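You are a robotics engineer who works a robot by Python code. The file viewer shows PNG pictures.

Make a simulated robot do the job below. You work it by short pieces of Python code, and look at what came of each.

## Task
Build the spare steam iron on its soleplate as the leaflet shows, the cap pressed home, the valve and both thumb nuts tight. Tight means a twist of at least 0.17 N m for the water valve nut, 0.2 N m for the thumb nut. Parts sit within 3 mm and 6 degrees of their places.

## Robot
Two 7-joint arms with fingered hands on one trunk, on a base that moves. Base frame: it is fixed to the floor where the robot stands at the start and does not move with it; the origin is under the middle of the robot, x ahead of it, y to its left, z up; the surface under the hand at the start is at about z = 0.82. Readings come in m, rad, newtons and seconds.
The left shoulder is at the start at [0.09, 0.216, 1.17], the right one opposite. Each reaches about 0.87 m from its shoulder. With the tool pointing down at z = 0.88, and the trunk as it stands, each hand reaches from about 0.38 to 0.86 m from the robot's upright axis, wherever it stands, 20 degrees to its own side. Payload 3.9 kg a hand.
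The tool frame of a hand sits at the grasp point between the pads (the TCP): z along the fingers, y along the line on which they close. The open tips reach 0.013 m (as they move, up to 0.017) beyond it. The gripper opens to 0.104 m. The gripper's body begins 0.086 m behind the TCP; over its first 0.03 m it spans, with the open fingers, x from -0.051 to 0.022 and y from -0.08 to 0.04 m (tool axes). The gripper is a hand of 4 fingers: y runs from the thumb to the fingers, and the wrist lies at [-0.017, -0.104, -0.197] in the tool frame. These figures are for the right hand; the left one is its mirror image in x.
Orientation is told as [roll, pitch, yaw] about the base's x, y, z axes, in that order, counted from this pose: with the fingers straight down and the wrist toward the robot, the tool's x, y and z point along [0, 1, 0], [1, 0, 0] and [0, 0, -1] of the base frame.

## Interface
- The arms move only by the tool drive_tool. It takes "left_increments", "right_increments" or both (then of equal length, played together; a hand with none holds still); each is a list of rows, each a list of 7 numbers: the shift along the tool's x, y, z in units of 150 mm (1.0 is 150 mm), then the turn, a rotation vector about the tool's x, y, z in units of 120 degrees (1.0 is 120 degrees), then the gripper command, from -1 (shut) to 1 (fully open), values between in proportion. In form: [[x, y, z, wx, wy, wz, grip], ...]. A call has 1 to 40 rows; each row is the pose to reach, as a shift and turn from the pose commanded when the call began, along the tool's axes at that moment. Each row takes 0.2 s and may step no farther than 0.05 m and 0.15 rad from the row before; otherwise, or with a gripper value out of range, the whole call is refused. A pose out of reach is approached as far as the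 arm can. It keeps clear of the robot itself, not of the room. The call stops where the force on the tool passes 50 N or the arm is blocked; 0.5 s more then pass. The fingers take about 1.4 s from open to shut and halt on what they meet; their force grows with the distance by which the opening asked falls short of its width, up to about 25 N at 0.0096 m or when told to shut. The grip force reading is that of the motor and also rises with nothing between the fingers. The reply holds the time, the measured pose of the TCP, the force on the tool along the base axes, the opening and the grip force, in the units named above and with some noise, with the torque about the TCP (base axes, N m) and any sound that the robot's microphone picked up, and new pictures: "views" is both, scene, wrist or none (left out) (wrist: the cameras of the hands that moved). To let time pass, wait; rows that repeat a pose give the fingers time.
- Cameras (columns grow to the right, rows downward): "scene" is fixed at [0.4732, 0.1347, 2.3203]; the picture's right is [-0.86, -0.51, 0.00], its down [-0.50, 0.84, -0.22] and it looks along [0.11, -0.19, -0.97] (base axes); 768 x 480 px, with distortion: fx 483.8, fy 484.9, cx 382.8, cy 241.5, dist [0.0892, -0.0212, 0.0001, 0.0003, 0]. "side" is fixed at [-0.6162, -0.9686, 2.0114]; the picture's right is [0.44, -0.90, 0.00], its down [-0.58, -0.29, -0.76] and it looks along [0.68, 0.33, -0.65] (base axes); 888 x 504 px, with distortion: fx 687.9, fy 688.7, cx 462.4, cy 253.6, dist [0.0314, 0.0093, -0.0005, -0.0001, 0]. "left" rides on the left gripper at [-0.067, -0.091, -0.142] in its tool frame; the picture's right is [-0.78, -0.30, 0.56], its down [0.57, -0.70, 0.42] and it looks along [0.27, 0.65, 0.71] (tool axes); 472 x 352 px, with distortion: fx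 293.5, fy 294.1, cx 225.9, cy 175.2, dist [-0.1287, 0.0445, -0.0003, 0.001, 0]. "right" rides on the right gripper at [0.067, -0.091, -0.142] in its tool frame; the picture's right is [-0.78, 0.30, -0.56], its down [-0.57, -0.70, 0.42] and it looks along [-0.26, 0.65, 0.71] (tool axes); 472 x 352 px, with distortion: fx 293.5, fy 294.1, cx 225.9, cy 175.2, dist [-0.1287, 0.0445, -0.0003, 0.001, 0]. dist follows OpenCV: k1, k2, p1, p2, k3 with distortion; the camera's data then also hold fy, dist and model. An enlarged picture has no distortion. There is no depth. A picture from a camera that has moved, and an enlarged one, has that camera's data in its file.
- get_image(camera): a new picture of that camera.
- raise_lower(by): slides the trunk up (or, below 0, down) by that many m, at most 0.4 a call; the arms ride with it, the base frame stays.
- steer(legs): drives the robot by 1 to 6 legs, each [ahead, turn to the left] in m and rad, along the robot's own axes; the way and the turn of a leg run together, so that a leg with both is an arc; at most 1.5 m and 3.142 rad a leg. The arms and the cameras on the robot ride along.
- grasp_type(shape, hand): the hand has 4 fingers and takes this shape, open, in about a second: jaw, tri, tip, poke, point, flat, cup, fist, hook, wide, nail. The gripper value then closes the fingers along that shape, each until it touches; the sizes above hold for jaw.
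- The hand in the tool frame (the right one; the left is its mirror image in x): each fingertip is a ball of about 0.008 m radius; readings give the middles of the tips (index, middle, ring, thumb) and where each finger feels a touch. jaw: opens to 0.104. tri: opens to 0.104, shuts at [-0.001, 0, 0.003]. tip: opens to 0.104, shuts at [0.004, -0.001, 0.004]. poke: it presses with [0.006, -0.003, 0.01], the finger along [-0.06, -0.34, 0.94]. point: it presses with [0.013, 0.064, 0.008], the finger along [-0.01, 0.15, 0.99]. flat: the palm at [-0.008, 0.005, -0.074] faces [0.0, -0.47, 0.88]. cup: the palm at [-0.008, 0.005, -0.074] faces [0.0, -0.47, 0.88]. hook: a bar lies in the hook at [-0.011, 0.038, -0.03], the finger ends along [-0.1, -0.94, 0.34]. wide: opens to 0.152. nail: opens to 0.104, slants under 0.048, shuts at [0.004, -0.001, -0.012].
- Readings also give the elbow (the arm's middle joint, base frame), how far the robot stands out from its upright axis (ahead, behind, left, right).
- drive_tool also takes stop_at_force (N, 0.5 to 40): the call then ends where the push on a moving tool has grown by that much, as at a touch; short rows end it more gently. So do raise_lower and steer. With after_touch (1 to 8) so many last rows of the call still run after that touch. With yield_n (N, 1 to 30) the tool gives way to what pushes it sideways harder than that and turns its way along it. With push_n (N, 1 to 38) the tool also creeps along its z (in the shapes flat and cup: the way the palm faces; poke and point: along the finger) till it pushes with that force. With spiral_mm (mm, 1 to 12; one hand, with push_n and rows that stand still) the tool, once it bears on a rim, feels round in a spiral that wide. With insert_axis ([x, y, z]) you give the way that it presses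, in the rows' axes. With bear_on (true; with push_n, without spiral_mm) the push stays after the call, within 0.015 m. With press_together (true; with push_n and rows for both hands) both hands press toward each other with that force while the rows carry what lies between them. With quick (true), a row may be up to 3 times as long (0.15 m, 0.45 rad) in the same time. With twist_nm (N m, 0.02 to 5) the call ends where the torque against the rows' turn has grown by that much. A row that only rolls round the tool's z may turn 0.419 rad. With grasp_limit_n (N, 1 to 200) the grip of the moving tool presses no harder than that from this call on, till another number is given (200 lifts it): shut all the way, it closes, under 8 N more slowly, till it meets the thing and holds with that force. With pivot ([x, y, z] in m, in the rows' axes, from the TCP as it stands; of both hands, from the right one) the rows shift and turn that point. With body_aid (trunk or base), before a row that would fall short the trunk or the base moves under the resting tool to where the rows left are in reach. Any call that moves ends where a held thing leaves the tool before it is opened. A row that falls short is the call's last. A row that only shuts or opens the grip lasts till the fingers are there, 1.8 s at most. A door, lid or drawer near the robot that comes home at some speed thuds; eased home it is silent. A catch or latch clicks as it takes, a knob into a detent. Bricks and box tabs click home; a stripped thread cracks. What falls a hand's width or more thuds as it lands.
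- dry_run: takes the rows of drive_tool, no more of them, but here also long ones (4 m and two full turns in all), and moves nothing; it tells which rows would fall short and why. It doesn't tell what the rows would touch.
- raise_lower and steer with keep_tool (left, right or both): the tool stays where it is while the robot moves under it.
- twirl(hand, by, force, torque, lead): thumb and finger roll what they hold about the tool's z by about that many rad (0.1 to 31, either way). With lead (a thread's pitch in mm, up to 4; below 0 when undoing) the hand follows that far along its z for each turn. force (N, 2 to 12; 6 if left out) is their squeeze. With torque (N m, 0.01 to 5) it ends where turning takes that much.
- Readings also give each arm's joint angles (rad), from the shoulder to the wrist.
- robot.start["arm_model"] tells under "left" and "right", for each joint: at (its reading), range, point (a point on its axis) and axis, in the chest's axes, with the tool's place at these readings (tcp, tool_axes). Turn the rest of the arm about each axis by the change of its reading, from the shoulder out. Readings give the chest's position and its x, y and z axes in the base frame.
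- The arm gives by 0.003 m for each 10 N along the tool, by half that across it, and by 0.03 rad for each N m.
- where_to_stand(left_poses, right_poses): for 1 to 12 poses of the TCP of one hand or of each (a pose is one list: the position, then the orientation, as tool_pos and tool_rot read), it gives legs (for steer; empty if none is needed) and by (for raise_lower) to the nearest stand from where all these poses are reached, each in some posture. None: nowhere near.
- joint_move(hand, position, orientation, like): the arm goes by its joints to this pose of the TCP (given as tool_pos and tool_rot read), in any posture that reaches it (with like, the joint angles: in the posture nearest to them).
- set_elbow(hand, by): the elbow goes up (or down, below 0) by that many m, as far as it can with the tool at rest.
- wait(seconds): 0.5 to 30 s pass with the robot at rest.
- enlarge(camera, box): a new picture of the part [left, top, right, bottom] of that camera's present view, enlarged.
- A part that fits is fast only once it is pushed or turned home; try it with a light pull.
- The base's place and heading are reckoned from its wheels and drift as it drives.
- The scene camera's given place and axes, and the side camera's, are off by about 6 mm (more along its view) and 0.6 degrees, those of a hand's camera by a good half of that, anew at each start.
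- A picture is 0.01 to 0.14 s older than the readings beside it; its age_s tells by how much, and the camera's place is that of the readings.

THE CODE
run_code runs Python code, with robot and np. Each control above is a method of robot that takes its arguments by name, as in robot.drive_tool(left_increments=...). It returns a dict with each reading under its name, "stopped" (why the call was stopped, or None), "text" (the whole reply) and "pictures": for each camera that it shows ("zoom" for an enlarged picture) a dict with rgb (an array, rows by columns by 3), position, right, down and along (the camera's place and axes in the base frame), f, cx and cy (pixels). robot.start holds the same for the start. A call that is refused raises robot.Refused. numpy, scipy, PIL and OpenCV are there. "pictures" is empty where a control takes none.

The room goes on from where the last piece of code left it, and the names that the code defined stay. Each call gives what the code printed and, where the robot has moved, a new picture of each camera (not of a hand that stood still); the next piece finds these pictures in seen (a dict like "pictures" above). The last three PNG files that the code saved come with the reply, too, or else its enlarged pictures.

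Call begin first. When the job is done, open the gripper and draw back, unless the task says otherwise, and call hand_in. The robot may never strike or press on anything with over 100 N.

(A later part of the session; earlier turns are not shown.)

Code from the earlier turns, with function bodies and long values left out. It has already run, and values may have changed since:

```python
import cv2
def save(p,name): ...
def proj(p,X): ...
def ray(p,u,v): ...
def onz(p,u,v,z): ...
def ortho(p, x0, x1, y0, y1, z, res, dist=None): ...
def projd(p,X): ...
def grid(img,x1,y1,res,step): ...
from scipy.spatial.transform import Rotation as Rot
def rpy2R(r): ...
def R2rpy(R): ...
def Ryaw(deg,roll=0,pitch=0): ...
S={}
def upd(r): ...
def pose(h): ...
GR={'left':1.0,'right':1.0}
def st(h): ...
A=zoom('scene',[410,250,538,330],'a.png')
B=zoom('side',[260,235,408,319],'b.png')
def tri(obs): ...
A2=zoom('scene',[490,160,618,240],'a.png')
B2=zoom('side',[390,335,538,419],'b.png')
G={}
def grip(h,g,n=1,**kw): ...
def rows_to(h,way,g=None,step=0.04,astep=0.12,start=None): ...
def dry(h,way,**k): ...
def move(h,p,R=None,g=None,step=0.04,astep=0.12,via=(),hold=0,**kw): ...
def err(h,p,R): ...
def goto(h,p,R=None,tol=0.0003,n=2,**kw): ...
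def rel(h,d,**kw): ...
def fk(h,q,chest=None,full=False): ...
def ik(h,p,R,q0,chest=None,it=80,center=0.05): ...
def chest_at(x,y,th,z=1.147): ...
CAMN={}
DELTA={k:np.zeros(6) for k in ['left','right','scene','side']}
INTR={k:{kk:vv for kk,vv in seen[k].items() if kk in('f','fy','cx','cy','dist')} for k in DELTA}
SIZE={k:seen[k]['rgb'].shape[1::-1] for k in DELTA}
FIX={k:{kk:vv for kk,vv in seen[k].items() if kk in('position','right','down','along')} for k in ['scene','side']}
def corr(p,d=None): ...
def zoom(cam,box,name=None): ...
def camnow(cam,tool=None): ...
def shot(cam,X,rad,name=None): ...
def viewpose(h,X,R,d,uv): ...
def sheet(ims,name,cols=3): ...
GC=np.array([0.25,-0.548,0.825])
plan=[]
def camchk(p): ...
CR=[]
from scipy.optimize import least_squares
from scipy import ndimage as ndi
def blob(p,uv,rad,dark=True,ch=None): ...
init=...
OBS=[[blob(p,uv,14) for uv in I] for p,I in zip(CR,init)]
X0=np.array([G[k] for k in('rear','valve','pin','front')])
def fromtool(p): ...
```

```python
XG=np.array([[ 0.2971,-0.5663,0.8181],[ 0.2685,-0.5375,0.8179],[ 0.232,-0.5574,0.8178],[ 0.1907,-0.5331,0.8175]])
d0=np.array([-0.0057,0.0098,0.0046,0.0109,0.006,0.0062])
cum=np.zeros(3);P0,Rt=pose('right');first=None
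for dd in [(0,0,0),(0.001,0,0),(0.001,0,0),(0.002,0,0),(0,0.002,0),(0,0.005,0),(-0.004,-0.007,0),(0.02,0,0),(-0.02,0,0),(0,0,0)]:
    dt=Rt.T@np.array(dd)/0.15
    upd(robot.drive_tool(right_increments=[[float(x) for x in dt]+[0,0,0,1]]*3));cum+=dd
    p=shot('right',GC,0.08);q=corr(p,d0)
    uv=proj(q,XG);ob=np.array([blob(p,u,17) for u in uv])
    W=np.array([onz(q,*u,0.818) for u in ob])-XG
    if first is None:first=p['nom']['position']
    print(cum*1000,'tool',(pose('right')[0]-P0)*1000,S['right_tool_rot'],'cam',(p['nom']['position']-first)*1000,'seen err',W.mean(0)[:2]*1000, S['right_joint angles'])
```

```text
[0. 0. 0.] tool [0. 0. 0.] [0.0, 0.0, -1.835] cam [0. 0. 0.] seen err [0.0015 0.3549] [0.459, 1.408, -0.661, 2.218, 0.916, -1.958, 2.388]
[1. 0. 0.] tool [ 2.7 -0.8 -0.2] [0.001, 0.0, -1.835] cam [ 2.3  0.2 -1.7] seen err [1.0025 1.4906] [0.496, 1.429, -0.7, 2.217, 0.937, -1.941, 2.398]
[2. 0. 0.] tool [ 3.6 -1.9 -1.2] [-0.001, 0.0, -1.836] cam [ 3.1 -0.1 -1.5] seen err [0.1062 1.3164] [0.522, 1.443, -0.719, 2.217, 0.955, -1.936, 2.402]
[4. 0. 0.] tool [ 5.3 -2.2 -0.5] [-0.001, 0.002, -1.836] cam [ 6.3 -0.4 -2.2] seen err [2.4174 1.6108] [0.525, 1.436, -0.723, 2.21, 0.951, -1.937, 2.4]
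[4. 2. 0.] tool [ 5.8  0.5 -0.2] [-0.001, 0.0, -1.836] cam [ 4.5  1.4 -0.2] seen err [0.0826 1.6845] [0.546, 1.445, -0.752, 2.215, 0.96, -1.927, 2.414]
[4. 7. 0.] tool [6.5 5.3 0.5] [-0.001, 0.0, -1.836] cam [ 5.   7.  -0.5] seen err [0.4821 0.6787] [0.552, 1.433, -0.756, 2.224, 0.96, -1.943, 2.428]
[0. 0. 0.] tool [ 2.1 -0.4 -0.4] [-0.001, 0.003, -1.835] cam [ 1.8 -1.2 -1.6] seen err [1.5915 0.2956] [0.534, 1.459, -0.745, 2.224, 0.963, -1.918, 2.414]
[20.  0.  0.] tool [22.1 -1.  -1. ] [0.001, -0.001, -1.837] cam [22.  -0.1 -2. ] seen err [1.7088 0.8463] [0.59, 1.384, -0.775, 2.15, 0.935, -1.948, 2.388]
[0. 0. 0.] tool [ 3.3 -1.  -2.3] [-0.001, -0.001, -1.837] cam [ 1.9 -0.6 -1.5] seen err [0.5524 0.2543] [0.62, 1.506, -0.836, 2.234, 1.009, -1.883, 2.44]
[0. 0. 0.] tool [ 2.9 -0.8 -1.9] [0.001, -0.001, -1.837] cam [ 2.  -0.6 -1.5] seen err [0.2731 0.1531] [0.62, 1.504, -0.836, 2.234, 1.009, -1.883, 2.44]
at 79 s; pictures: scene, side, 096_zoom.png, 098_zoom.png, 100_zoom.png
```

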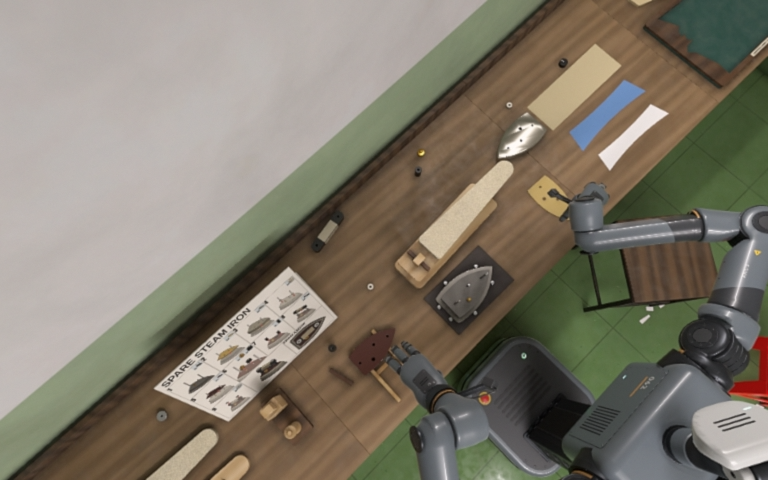

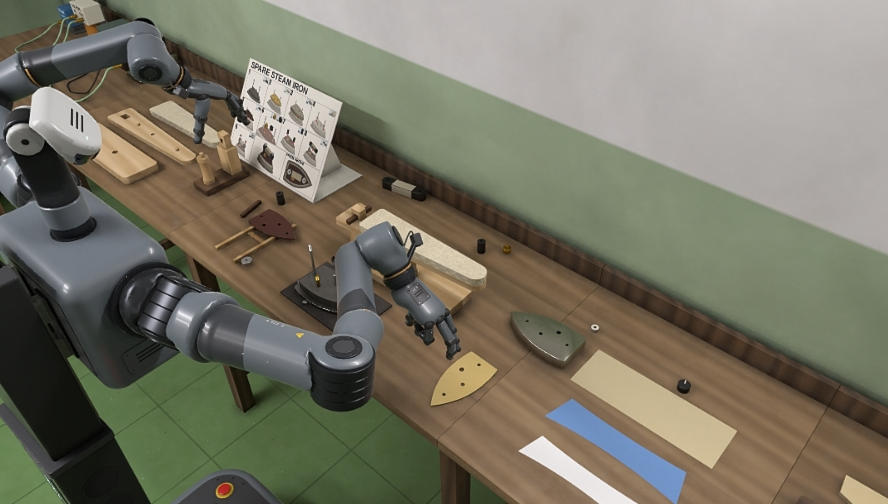

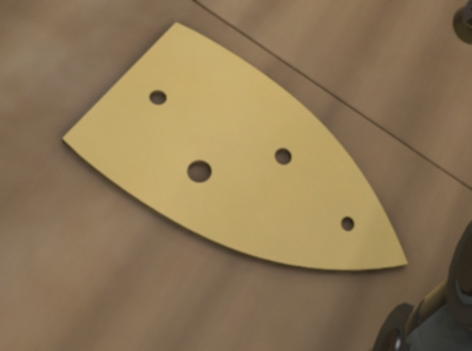

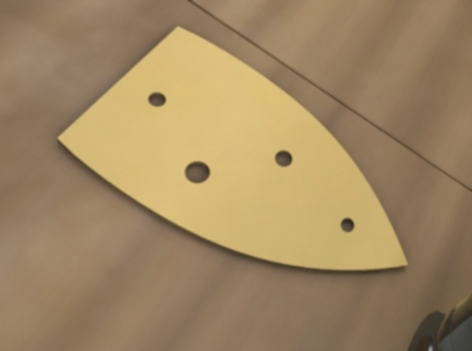

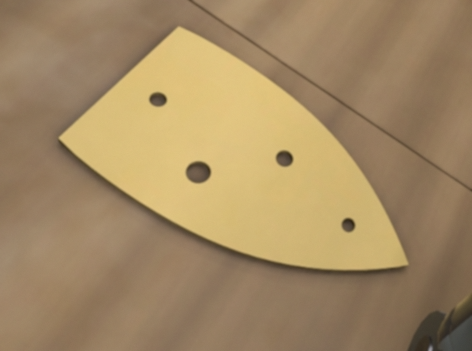

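```python
CAMN['right']=(np.array([0.0680,-0.0915,-0.1422]),CAMN['right'][1])
CMD={h:pose(h) for h in('left','right')}
def sync(h): CMD[h]=pose(h)
def move(h,p,R=None,g=None,step=0.04,astep=0.12,via=(),hold=0,check=False,**kw):
    pm,Rm=pose(h)
    if np.linalg.norm(CMD[h][0]-pm)>0.006 or Rot.from_matrix(CMD[h][1]@Rm.T).magnitude()>0.03:
        print('resync',h,(pm-CMD[h][0])*1000);sync(h)
    way=list(via)+[(p,R)]
    rows=rows_to(h,way,g,step,astep,start=CMD[h])
    rows+= [rows[-1]]*hold
    assert len(rows)<=40,len(rows)
    if check:
        t=robot.dry_run(**{h+'_increments':rows})['text']
        if not t.startswith('every'): raise Exception(t)
    if g is not None: GR[h]=g
    r=upd(robot.drive_tool(**{h+'_increments':rows},**kw))
    Rl=CMD[h][1]
    for _,Rw in way: Rl=Rl if Rw is None else Rw
    CMD[h]=(np.array(p,float),Rl)
    if r['stopped']: print('STOPPED',r['stopped']);sync(h)
    elif 'push_n' in kw or 'yield_n' in kw: sync(h)
    else:
        e=pose(h)[0]-CMD[h][0]
        if np.linalg.norm(e)>0.004: print('off by',e*1000)
    return r
def rel(h,d,**kw):
    p,R=CMD[h]; return move(h,p+np.array(d,float),R,**kw)
SC=np.array([0.341,-0.148,0.90])
plan=[]
for yaw,roll,pitch,d,uv in [(-15,0,0,0.33,(110,200)),(20,0,0,0.33,(110,200)),(-50,0,0,0.33,(110,200)),(-15,0,20,0.32,(110,240)),(10,-20,0,0.32,(110,240))]:
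    R=Ryaw(yaw,roll,pitch);P=viewpose('right',SC,R,d,uv)
    q,e,m=ik('right',P,R,S['right_joint angles'])
    print(yaw,P,round(e,4),round(m,2),q.round(2),fk('right',q,full=True)[2][3]);plan.append((P,R))
move('left',[0.40,0.22,1.15],Ryaw(-15),check=True)
move('right',[0.25,-0.45,1.06],Ryaw(-40),check=True)
CS=[]
for P,R in plan:
    try: move('right',P,R,hold=2,check=True)
    except Exception as e: print(e);continue
    st('right');CS.append(shot('right',SC,0.085))
sheet(CS,'a.png')
```

```text
-15 [ 0.2731 -0.197   1.0545] 0.0215 0.0 [ 1.14  1.22 -1.15  2.51  0.85 -1.54  1.6 ] [ 0.0052 -0.4976  1.232 ]
20 [ 0.3135 -0.2271  1.0545] 0.0 0.14 [ 0.92  1.32 -0.88  2.38  1.12 -1.09  0.73] [-0.0395 -0.5134  1.2178]
-50 [ 0.2573 -0.1492  1.0545] 0.0 0.07 [ 1.84  0.92 -1.63  2.45  1.32 -1.69  2.5 ] [ 0.0914 -0.4056  1.3558]
-15 [ 0.3655 -0.1983  1.054 ] 0.0 0.54 [ 1.49  1.   -1.31  1.98  1.39 -1.41  1.31] [ 0.0754 -0.4493  1.2798]
10 [ 0.3206 -0.1373  1.0623] 0.0 0.17 [ 1.52  0.94 -1.44  2.34  0.86 -1.51  1.25] [ 0.0908 -0.4349  1.2789]
off by [-2.8912 -1.0431  2.7114]
right pos [ 0.2702 -0.198   1.0572] rpy [ -0.17  -0.11 -14.78] F [0.0, -0.1, -0.3] T [-0.03, -0.01, -0.01] w 0.0955 gf 0.0 stop None
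right pos [ 0.3118 -0.2278  1.0555] rpy [ 0.11  0.06 20.17] F [0.4, 0.3, 0.5] T [0.02, -0.01, 0.0] w 0.0955 gf 0.1 stop None
right pos [ 0.2551 -0.1494  1.0563] rpy [  0.23   0.   -49.73] F [0.0, 0.9, 0.7] T [-0.01, -0.03, 0.01] w 0.0955 gf 0.0 stop None
right pos [ 0.3633 -0.1984  1.0561] rpy [  0.34  20.17 -14.78] F [-0.6, -0.8, -0.3] T [0.01, -0.01, 0.01] w 0.0955 gf 0.0 stop None
right pos [ 0.3182 -0.137   1.0649] rpy [-19.82   0.    10.14] F [0.3, 1.0, 0.7] T [0.0, 0.02, 0.02] w 0.0955 gf 0.0 stop None
at 106 s; pictures: scene, right, left, side, a.png
```

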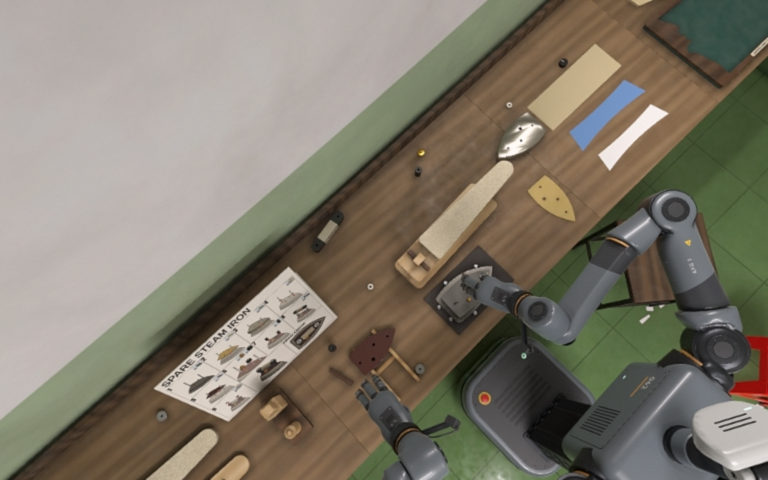

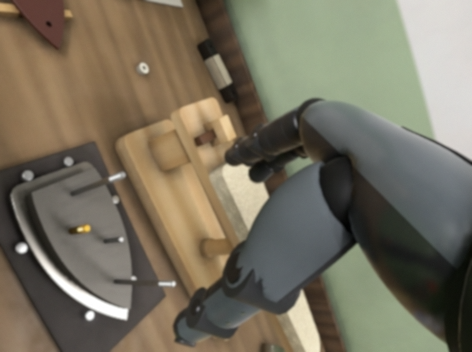

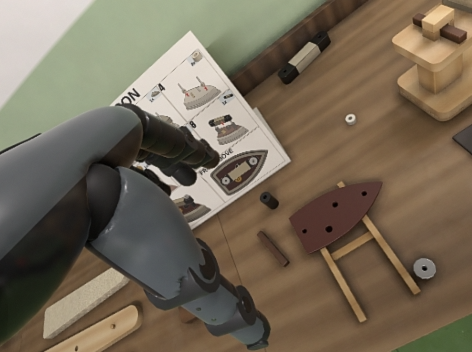

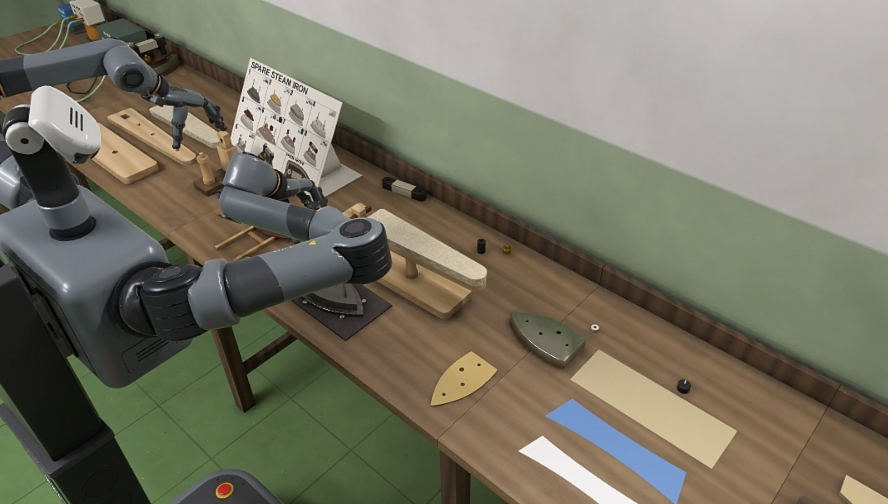

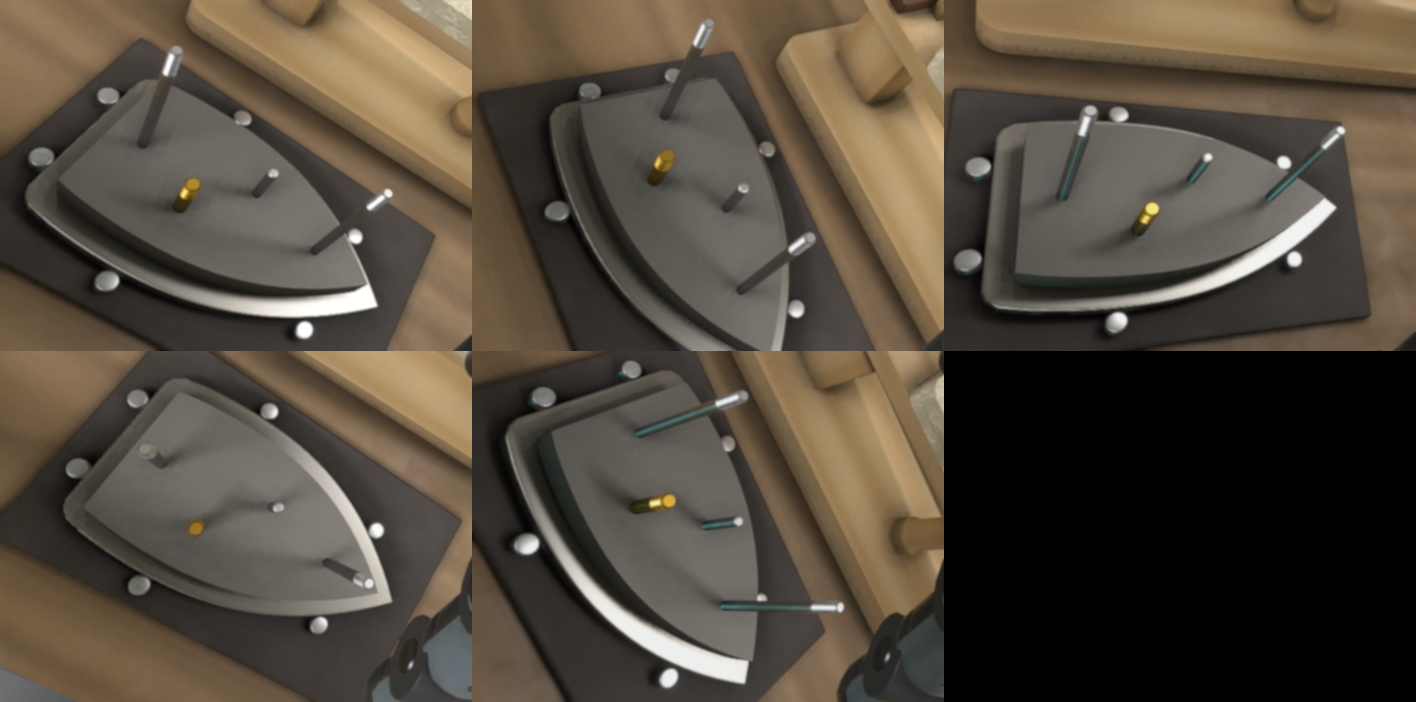

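```python
def filt(h,a=0.3):
    pm,Rm=pose(h);p,R=CMD[h]
    CMD[h]=(p+a*(pm-p),Rot.from_rotvec(a*Rot.from_matrix(Rm@R.T).as_rotvec()).as_matrix()@R)
filt('right',0.8)
move('right',[0.25,-0.50,1.05],Ryaw(-50),check=True);filt('right')
CAMN['left']=(np.array([-0.067,-0.0900,-0.1418]),CAMN['left'][1])
plan=[]
for yaw,roll,pitch,d,uv in [(-15,0,0,0.32,(350,200)),(-55,0,0,0.32,(350,200)),(15,0,0,0.32,(350,200)),(-15,0,20,0.31,(350,240)),(-40,20,0,0.31,(350,240))]:
    R=Ryaw(yaw,roll,pitch);P=viewpose('left',SC,R,d,uv)
    q,e,m=ik('left',P,R,S['left_joint angles'])
    print(yaw,P,round(e,4),round(m,2),q.round(2),fk('left',q,full=True)[2][3]);plan.append((P,R))
CL=[]
for P,R in plan:
    try: move('left',P,R,hold=2,check=True);filt('left')
    except Exception as e: print(e);continue
    st('left');CL.append(shot('left',SC,0.085))
sheet(CL,'a.png')
```

```text
-15 [ 0.3143 -0.0669  1.0475] 0.0 0.33 [ 1.75  1.15 -1.52  2.18 -1.97  1.26 -1.63] [0.2456 0.3029 1.3444]
-55 [ 0.3727 -0.0687  1.0475] 0.0 0.18 [ 1.38  1.27 -1.28  1.93 -1.64  0.86 -2.82] [0.2331 0.3536 1.2815]
15 [ 0.2773 -0.0911  1.0475] 0.0 0.47 [ 2.04  0.8  -1.73  2.04 -1.72  1.48 -0.99] [0.2462 0.1932 1.401 ]
-15 [ 0.3911 -0.1102  1.0455] 0.0 0.73 [ 1.68  0.9  -1.52  1.54 -1.56  1.28 -2.14] [0.2748 0.2401 1.3166]
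-40 [ 0.3276 -0.143   1.0578] 0.0 0.59 [ 1.98  0.8  -1.68  1.92 -1.92  1.2  -2.04] [0.254  0.1957 1.3865]
left pos [ 0.3122 -0.0672  1.0472] rpy [ -0.11   0.   -14.78] F [-0.2, -0.4, -0.5] T [-0.01, 0.01, 0.03] w 0.1036 gf 0.0 stop None
left pos [ 0.3731 -0.0689  1.0479] rpy [  0.11  -0.29 -55.35] F [0.0, 0.3, -0.3] T [0.01, 0.01, 0.0] w 0.1036 gf 0.1 stop None
left pos [ 0.2769 -0.0922  1.0466] rpy [-0.29  0.11 15.01] F [0.2, 0.7, -0.5] T [-0.02, 0.0, 0.02] w 0.1036 gf 0.1 stop None
left pos [ 0.3913 -0.1112  1.0437] rpy [  0.11  20.11 -15.18] F [-0.5, 0.1, -0.6] T [0.01, -0.02, 0.01] w 0.1036 gf 0.0 stop None
left pos [ 0.3273 -0.1433  1.0584] rpy [ 20.     0.   -39.71] F [-0.8, 0.0, -0.7] T [-0.01, 0.0, 0.0] w 0.1036 gf 0.0 stop None
at 131 s; pictures: scene, right, left, side, a.png
```

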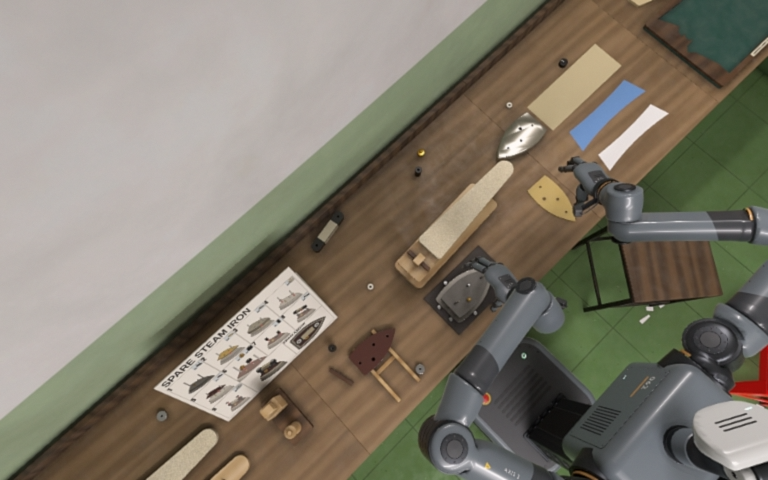

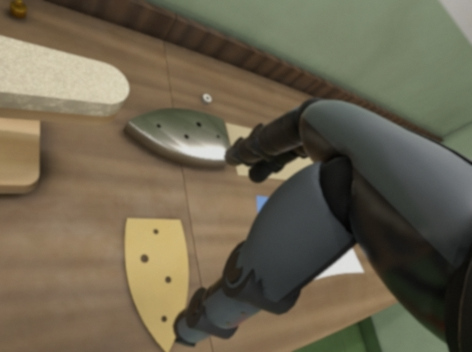

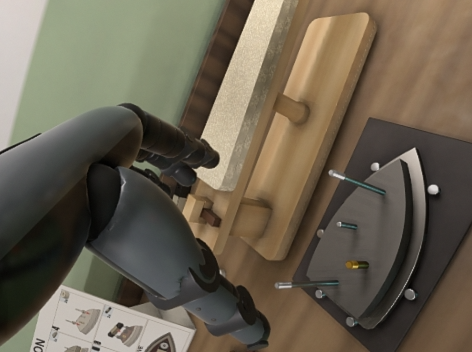

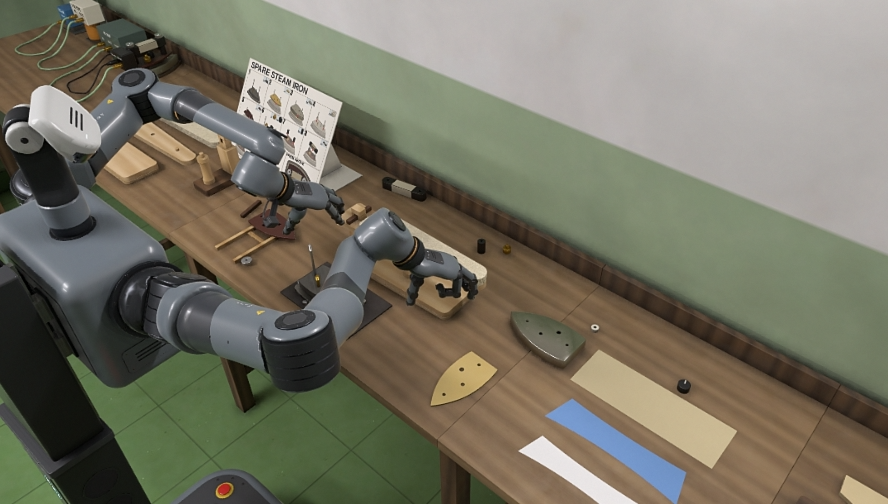

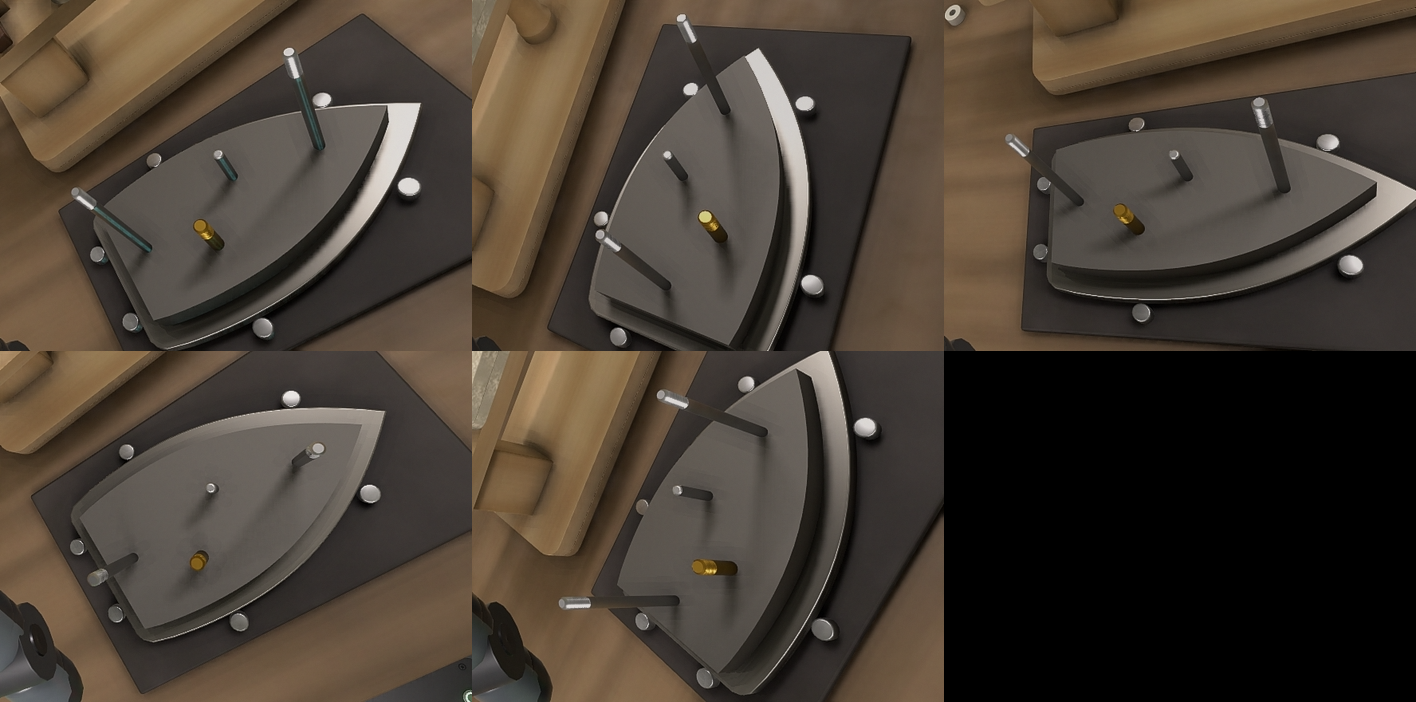

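```python
for p,c in [(A,'scene'),(B,'side'),(A2,'scene'),(B2,'side')]:
    p['cam']=c;p['nom']={k:np.array(p[k]) for k in('position','right','down','along')}
def off(d,ox,oy): return {k:(v[0]-ox,v[1]-oy) for k,v in d.items()}
VIEWS=[
(CS[0],dict(R=(176.5,51),F=(388,193),V=(193,185),P=(273,173),rL=(108,95),rR=(40,157),mL=(243,118),mR=(106,281),fL=(355,236),fR=(304,329.5))),
(CS[1],dict(R=(236,24),F=(338,238),V=(195,157),P=(271,188),rR=(118,91),mL=(295,149),mR=(84,211),fL=(324,309))),
(CS[2],dict(R=(146,111),F=(397,131),V=(208,208),P=(263,158),rL=(34,167),rR=(24,260),mL=(175,114),mR=(172,322),fL=(340,162),fR=(350,259))),
(CS[3],dict(R=(145,99),F=(369,232),V=(196,177),P=(278,157),rL=(137,47),rR=(76,116),mL=(269,60),mR=(139,234),fL=(376,179),fR=(319,274))),
(CS[4],dict(R=(271,45),F=(368,256),V=(197,150),P=(267,170),rL=(159,18),rR=(71,46),mL=(256,92),mR=(54,193),fR=(197,327))),
(CL[0],dict(R=(76,191.5),F=(289,52),V=(200.5,226),P=(218.5,154.5),rL=(97,254),rR=(130,321),mL=(153.5,160),mR=(262,327),fL=(322,99),fR=(408.5,186))),
(CL[1],off(dict(R=(600,234),F=(681.5,18),V=(705.5,217),P=(667.5,155),rR=(617.5,336),mL=(601,218),mR=(811.5,284),fL=(690.5,89),fR=(804.5,103)),472,0)),
(CL[2],off(dict(R=(1010,138),F=(1258.5,101.5),V=(1120,210),P=(1174,154.5),rL=(1043.5,184),rR=(1040,251.5),mL=(1136,123.5),mR=(1141,312.5),fL=(1327.5,141.5),fR=(1351,264.5)),944,0)),
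(CL[3],off(dict(R=(93.5,580),F=(318,449.5),V=(197.5,563),P=(210.5,488.5),rL=(77,547),rR=(115.5,614),mL=(126,452),mR=(238.5,622),fL=(291,398),fR=(370,493.5)),0,351)),
(CL[4],off(dict(R=(563,603.5),F=(661.5,395.5),V=(698,566),P=(677,490),rL=(642,622),rR=(704,678),mL=(642,507),mR=(821.5,629),fL=(745.5,384),fR=(865,427)),472,351)),
(A,dict(R=(299,303),F=(466.5,137.5),V=(359,294),P=(355.5,209),fL=(398,97),fR=(495.5,194),mR=(392,377),rR=(245.5,415),mL=(215,198))),
(B,dict(R=(296,58),F=(484,182.5),V=(340,243),P=(446,241),fL=(621,394),fR=(492,487))),
(A2,dict(g0=(306,162.5),g1=(329.5,233),g2=(408.5,236),g3=(458.5,313))),
(B2,dict(g0=(533.5,179.5),g1=(430,207),g2=(435.5,297),g3=(323,357)))]
for p,ob in zip(CR,OBS): VIEWS.append((p,{'g%d'%i:tuple(o) for i,o in enumerate(ob)}))
def bundle(VIEWS,cams=('left','right','scene','side'),fixprior=(0.012,0.012)):
    names=sorted({k for _,o in VIEWS for k in o})
    X0=np.array([tri([(corr(p),o[n]) for p,o in VIEWS if n in o])[0] for n in names])
    hv=[i for i,(p,_) in enumerate(VIEWS) if p['cam'] in('left','right')]
    nc=len(cams)
    def res(x,split=False):
        D={c:x[6*i:6*i+6] for i,c in enumerate(cams)};E=x[6*nc:6*nc+6*len(hv)].reshape(-1,6);X=dict(zip(names,x[6*nc+6*len(hv):].reshape(-1,3)))
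        o=[]
        for i,(p,ob) in enumerate(VIEWS):
            d=D.get(p['cam'],DELTA[p['cam']]).copy()
            if i in hv: d+=E[hv.index(i)]
            q=corr(p,d);o.append(((proj(q,np.array([X[k] for k in ob]))-np.array(list(ob.values())))/0.6).ravel())
        if split: return o,D,X,E
        pr=[np.r_[D[c][:3]/(0.003 if c in('left','right') else fixprior[0]),D[c][3:]/(0.005 if c in('left','right') else fixprior[1])] for c in cams]
        return np.concatenate(o+pr+[(E/np.array([0.0006]*3+[0.001]*3)).ravel()])
    s=least_squares(res,np.r_[np.concatenate([DELTA[c] for c in cams]),np.zeros(6*len(hv)),X0.ravel()],x_scale=0.001,loss='soft_l1',f_scale=2)
    o,D,X,E=res(s.x,True)
    print('rms px',[round(float(np.sqrt(np.mean(r**2))*0.6),2) for r in o]);print('E rms',E.std(0))
    return D,X
D,X=bundle(VIEWS)
for k in D:print(k,D[k])
for k in X:print(k,X[k])
```

```text
rms px [0.39, 0.36, 0.38, 0.37, 0.31, 0.3, 21.46, 0.32, 0.28, 0.38, 0.26, 0.43, 0.09, 0.1, 0.3, 0.13, 0.04, 0.11, 0.13]
E rms [0.0005 0.0005 0.0003 0.0005 0.0005 0.0003]
left [ 0.0037  0.0017 -0.0042  0.0042  0.0078  0.003 ]
right [-0.0009  0.0029 -0.0013 -0.0004  0.0055  0.0035]
scene [ 0.0048  0.0038  0.0072 -0.0022  0.0004  0.0005]
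side [-0.007  -0.0009 -0.0051 -0.0045  0.0081  0.0033]
F [ 0.3247 -0.2021  0.9585]
P [ 0.3478 -0.1598  0.8919]
R [ 0.3548 -0.0942  0.9582]
V [ 0.3267 -0.1239  0.8933]
fL [ 0.3517 -0.2338  0.8345]
fR [ 0.2851 -0.2152  0.8341]
g0 [ 0.2981 -0.5668  0.8245]
g1 [ 0.2695 -0.5378  0.8245]
g2 [ 0.2327 -0.5577  0.8246]
g3 [ 0.1912 -0.5331  0.8244]
mL [ 0.407  -0.14    0.8346]
mR [ 0.2864 -0.1061  0.8343]
rL [ 0.3887 -0.0656  0.8342]
rR [ 0.3407 -0.0522  0.8345]
at 131 s; pictures: none, as the robot has not moved
```

```python
def resid(v,X):
    p,ob=v;q=corr(p);return {k:(proj(q,X[k])-ob[k]).round(1) for k in ob}
DELTA.update({k:v.copy() for k,v in D.items()})
print(resid(VIEWS[6],X))
ob=VIEWS[6][1]
for k,v in list(resid(VIEWS[6],X).items()):
    if np.linalg.norm(v)>5: ob.pop(k)
D,X=bundle(VIEWS);DELTA.update({k:v.copy() for k,v in D.items()})
SP={k:X[k].copy() for k in X if not k.startswith('g')}
GH=np.array([X['g%d'%i] for i in range(4)])
def frame(r,f):
    a=(f-r);a[2]=0;a/=np.linalg.norm(a);return np.array([a,[-a[1],a[0],0],[0,0,1]]).T
Fs=frame(SP['R'],SP['F']);Fg=frame(GH[0],GH[3])
print('studs',np.array([(SP[k]-SP['R'])@Fs for k in 'RVPF'])*1000);print('gasket',(GH-GH[0])@Fg*1000)
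def orthoF(p,O,F,a0,a1,b0,b1,res):
    As=np.arange(a0,a1,res);Bs=np.arange(b1,b0,-res);Aa,Bb=np.meshgrid(As,Bs)
    P=O+Aa[...,None]*F[:,0]+Bb[...,None]*F[:,1];uv=projd(p,P)
    return cv2.remap(p['rgb'],uv[...,0].astype(np.float32),uv[...,1].astype(np.float32),cv2.INTER_CUBIC)
o=orthoF(corr(CR[4]),GH[0],Fg,-0.03,0.17,-0.06,0.06,0.0002).astype(int)
m=(o[...,1]-o[...,2])>50
for a in range(-15,150,10):
    i=int((a+30)/0.2);j=np.where(m[:,i])[0];print(a,round(60-j.min()*0.2,1),round(60-j.max()*0.2,1),end=' | ')
mm=ndi.binary_fill_holes(m);print('com',ndi.center_of_mass(mm)[1]*0.2-30)
move('left',[0.40,0.15,1.12],Ryaw(-15),check=True);filt('left')
yawg=np.degrees(np.arctan2(Fg[1,0],Fg[0,0]))+90-360;print(yawg)
Pg=GH[0]+Fg[:,0]*0.040;Pg[2]=0.87
move('right',Pg,Ryaw(yawg),via=[(Pg+[0,0,0.12],Ryaw(yawg))],hold=2,check=True);filt('right');st('right');print(S['right_joint angles'])
```

```text
{'R': array([0.6, 0.4]), 'F': array([ 0. , -0.1]), 'V': array([-0. , -0.6]), 'P': array([-0.1, -0.2]), 'rR': array([83.3, 38.2]), 'mL': array([-0.3,  0.1]), 'mR': array([0.2, 0.6]), 'fL': array([-0.1, -0.3]), 'fR': array([0.4, 0.3])}
rms px [0.36, 0.39, 0.38, 0.36, 0.29, 0.3, 0.31, 0.31, 0.29, 0.38, 0.26, 0.43, 0.09, 0.09, 0.29, 0.14, 0.04, 0.12, 0.13]
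E rms [0.0005 0.0005 0.0003 0.0004 0.0005 0.0003]
studs [[  0.       0.       0.    ]
 [ 36.0666 -19.0171 -64.9439]
 [ 64.9581  10.8646 -66.3166]
 [111.949    0.       0.242 ]]
gasket [[  0.       0.       0.    ]
 [ 36.0032 -19.0555   0.003 ]
 [ 65.0653  10.9795   0.0899]
 [112.0677  -0.      -0.0261]]
-15 39.4 -39.0 | -5 41.4 -41.0 | 5 42.6 -42.2 | 15 43.6 -43.0 | 25 43.8 -43.4 | 35 44.0 -43.6 | 45 43.6 -43.2 | 55 42.8 -42.4 | 65 41.2 -41.0 | 75 39.2 -39.2 | 85 36.8 -36.4 | 95 33.6 -33.0 | 105 29.4 -29.2 | 115 24.6 -24.6 | 125 19.0 -18.8 | 135 13.0 -12.8 | 145 6.0 -6.0 | com 52.68268367289667
-107.49772663866588
right pos [ 0.2609 -0.5553  0.8702] rpy [  -0.11    0.17 -107.6 ] F [0.2, -0.5, -0.5] T [0.02, -0.02, 0.02] w 0.0955 gf 0.1 stop None
[0.883, 1.304, -1.323, 1.791, 0.923, -1.59, 2.436]
at 140 s; pictures: scene, right, left, side
```

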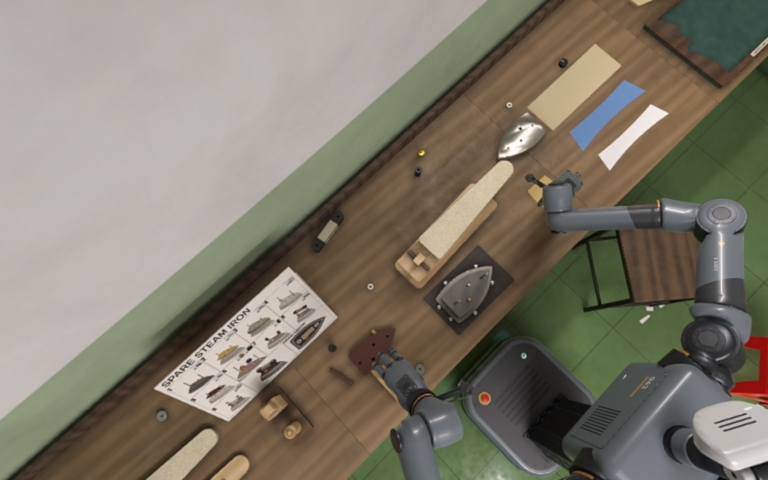

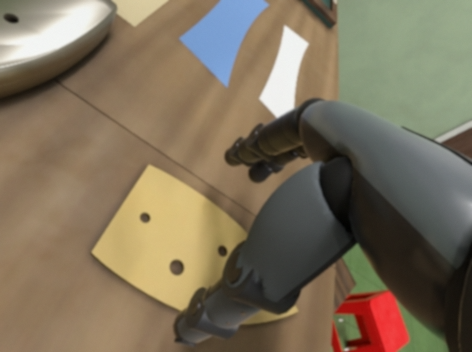

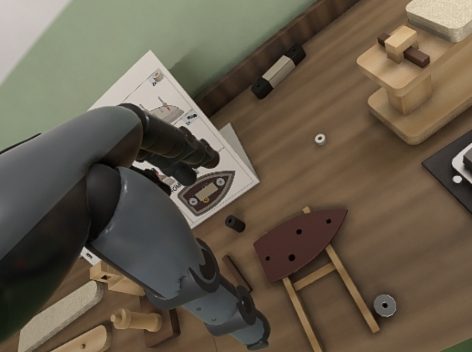

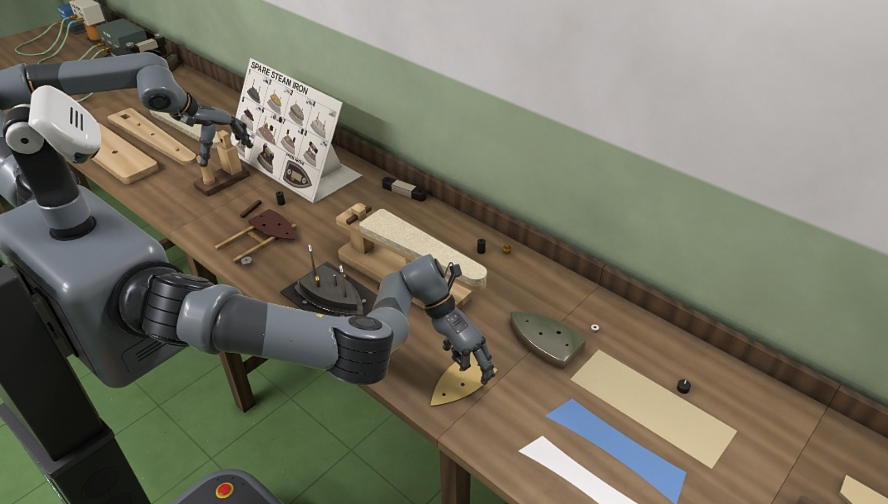

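```python
Pg=GH[0]+Fg[:,0]*0.048;Pg[2]=0.842
move('right',Pg,Ryaw(yawg),hold=1);st('right')
r=move('right',Pg-[0,0,0.016],step=0.002,stop_at_force=3);print(r['text'])
sheet([shot('right',Pg-[0,0,0.02],0.08),shot('side',Pg,0.08)],'a.png',2)
```

```text
right pos [ 0.2519 -0.5513  0.8409] rpy [  -0.11    0.17 -107.6 ] F [0.2, 1.0, 0.4] T [0.02, -0.03, -0.01] w 0.0955 gf 0.1 stop None
STOPPED stopped in row 8 (right hand): the force on the tool changed by as much as was asked; the commanded pose now lies on the row's line, as far along as the tool got
time: 145.0
left_tool_pos: [0.4, 0.1494, 1.1203]
left_tool_rot: [-0.003, -0.001, -0.262]
left_ft_force: [0.3, -0.2, -0.1]
left_torque: [-0.02, 0.01, -0.02]
left_grip_width: 0.1036
left_finger_force: 0.1
left_shape: jaw
left_fingertips: [[-0.0125, 0.0585, 0.0027], [0.0109, 0.0603, 0.0034], [0.035, 0.0608, -0.0003], [-0.0008, -0.0606, 0.0009]]
left_joint angles: [1.365, 1.929, -1.216, 2.115, -1.571, 0.991, -2.529]
left_elbow: [0.0789, 0.4529, 1.3349]
right_tool_pos: [0.2524, -0.5527, 0.8331]
right_tool_rot: [0.0, -0.003, -1.877]
right_ft_force: [0.0, 0.4, 0.6]
right_torque: [-0.07, 0.06, 0.04]
right_grip_width: 0.0955
right_finger_force: 0.1
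right_shape: tri
right_fingertips: [[0.0125, 0.0571, 0.0032], [-0.0117, 0.0597, 0.0035], [-0.0306, -0.0066, -0.054], [-0.0005, -0.0595, 0.0017]]
right_touch: [-, [-0.0108, 0.0628, 0.0122], -, -]
right_joint angles: [0.827, 1.258, -1.347, 1.752, 0.869, -1.545, 2.471]
right_elbow: [-0.0412, -0.511, 1.178]
right joints allow a turn about the tool's z of: [1.047, -1.92]
trunk travel left (down, up): [-0.68, 0.26]
robot x, y, heading: [-0.1418, -0.001, -0.252]
stands out: [0.616, 0.235, 0.569, 0.539]
chest position: [-0.1451, -0.0006, 1.2268]
chest axes: [[0.9671, -0.2545, 0.0], [0.2545, 0.9671, -0.0001], [0.0, 0.0001, 1.0]]
stopped in row 8 (right hand): the force on the tool changed by as much as was asked; the commanded pose now lies on the row's line, as far along as the tool got
at 147 s; pictures: scene, right, side, a.png
```

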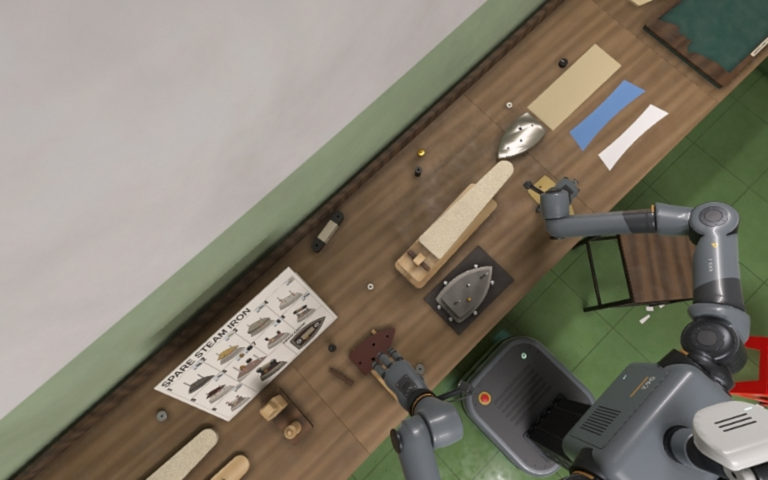

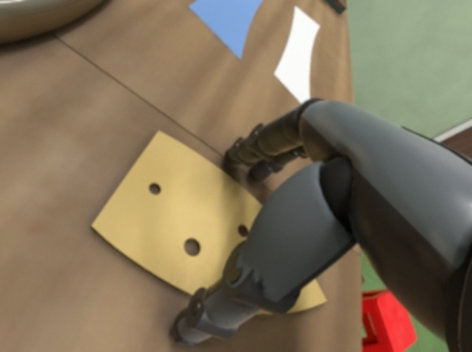

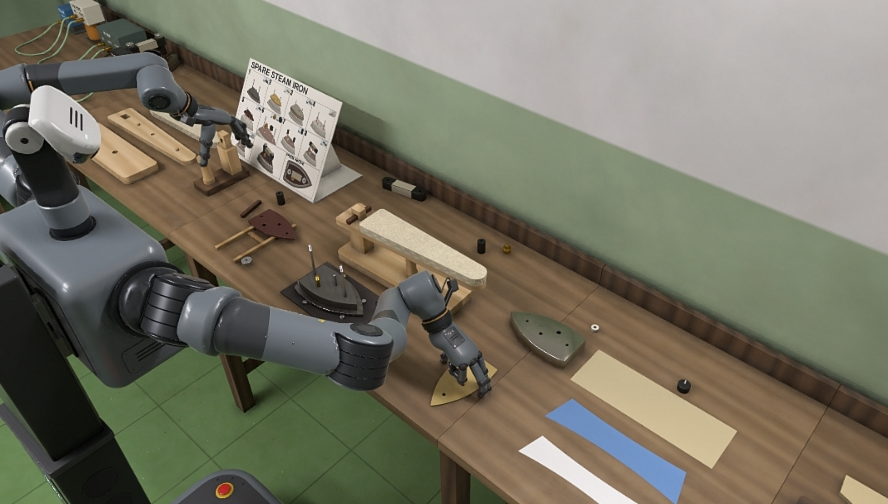

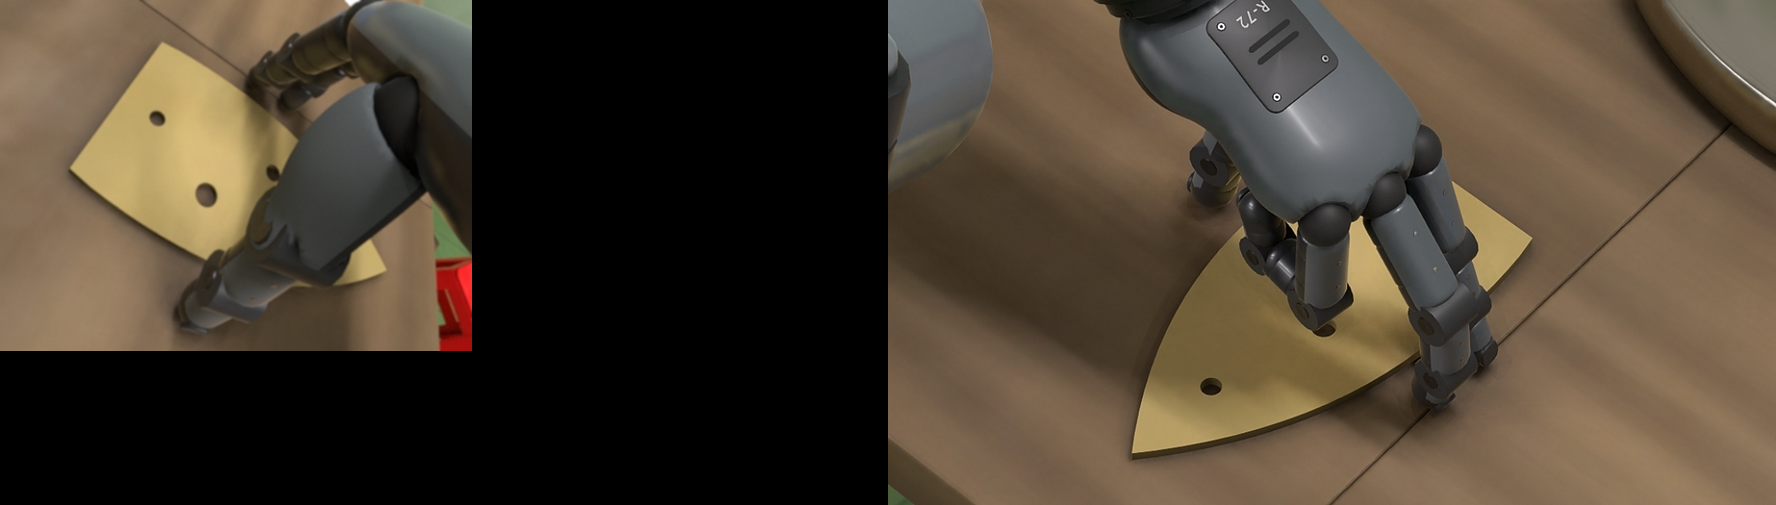

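```python
def tip(h): print(' tips',S[h+'_fingertips'],'touch',S.get(h+'_touch'))
def still(h,g=None,n=3,**kw):
    g=GR[h] if g is None else g;GR[h]=g
    r=upd(robot.drive_tool(**{h+'_increments':[[0,0,0,0,0,0,g]]*n},**kw))
    if r['stopped']:print('STOPPED',r['stopped'])
    if r['stopped'] or 'push_n' in kw: sync(h)
    return r
def Rloc(R,v): return R@Rot.from_rotvec(v).as_matrix()
p,R=CMD['right']
move('right',p,Rloc(R,[-0.02,0,0]))
r=still('right',n=5,push_n=4);st('right');tip('right')
r=still('right',g=-1,n=8,push_n=4,grasp_limit_n=8);st('right');tip('right');print(r['text'][-300:])
sheet([shot('right',Pg-[0,0,0.02],0.08),shot('side',Pg,0.08)],'a.png',2)
```

```text
right pos [ 0.2534 -0.5525  0.8304] rpy [   0.06   -1.43 -107.54] F [-0.2, 0.0, 4.5] T [-0.16, 0.07, -0.01] w 0.0954 gf 0.0 stop None
 tips [[0.0125, 0.0571, 0.0032], [-0.0117, 0.0597, 0.0035], [-0.0306, -0.0066, -0.054], [-0.0005, -0.0595, 0.0017]] touch [None, [-0.0109, 0.064, 0.0124], None, [-0.0004, -0.0598, 0.0088]]
right pos [ 0.2545 -0.5529  0.831 ] rpy [   0.11   -1.09 -107.49] F [0.9, 1.4, 4.9] T [0.09, 0.02, -0.05] w 0.0802 gf 5.1 stop None
 tips [[0.0111, 0.0486, 0.006], [-0.0107, 0.0454, 0.0041], [-0.0302, -0.0069, -0.0588], [-0.0001, -0.0479, 0.0031]] touch [[0.011, 0.0444, 0.0085], [-0.0105, 0.0418, 0.009], None, [0.0015, -0.046, 0.008]]
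bout the tool's z of: [0.873, -1.92]
trunk travel left (down, up): [-0.68, 0.26]
robot x, y, heading: [-0.1418, -0.001, -0.252]
stands out: [0.616, 0.235, 0.57, 0.537]
chest position: [-0.1457, 0.0007, 1.2268]
chest axes: [[0.9671, -0.2544, 0.0004], [0.2544, 0.9671, -0.0006], [-0.0002, 0.0007, 1.0]]
at 154 s; pictures: scene, right, side, a.png
```

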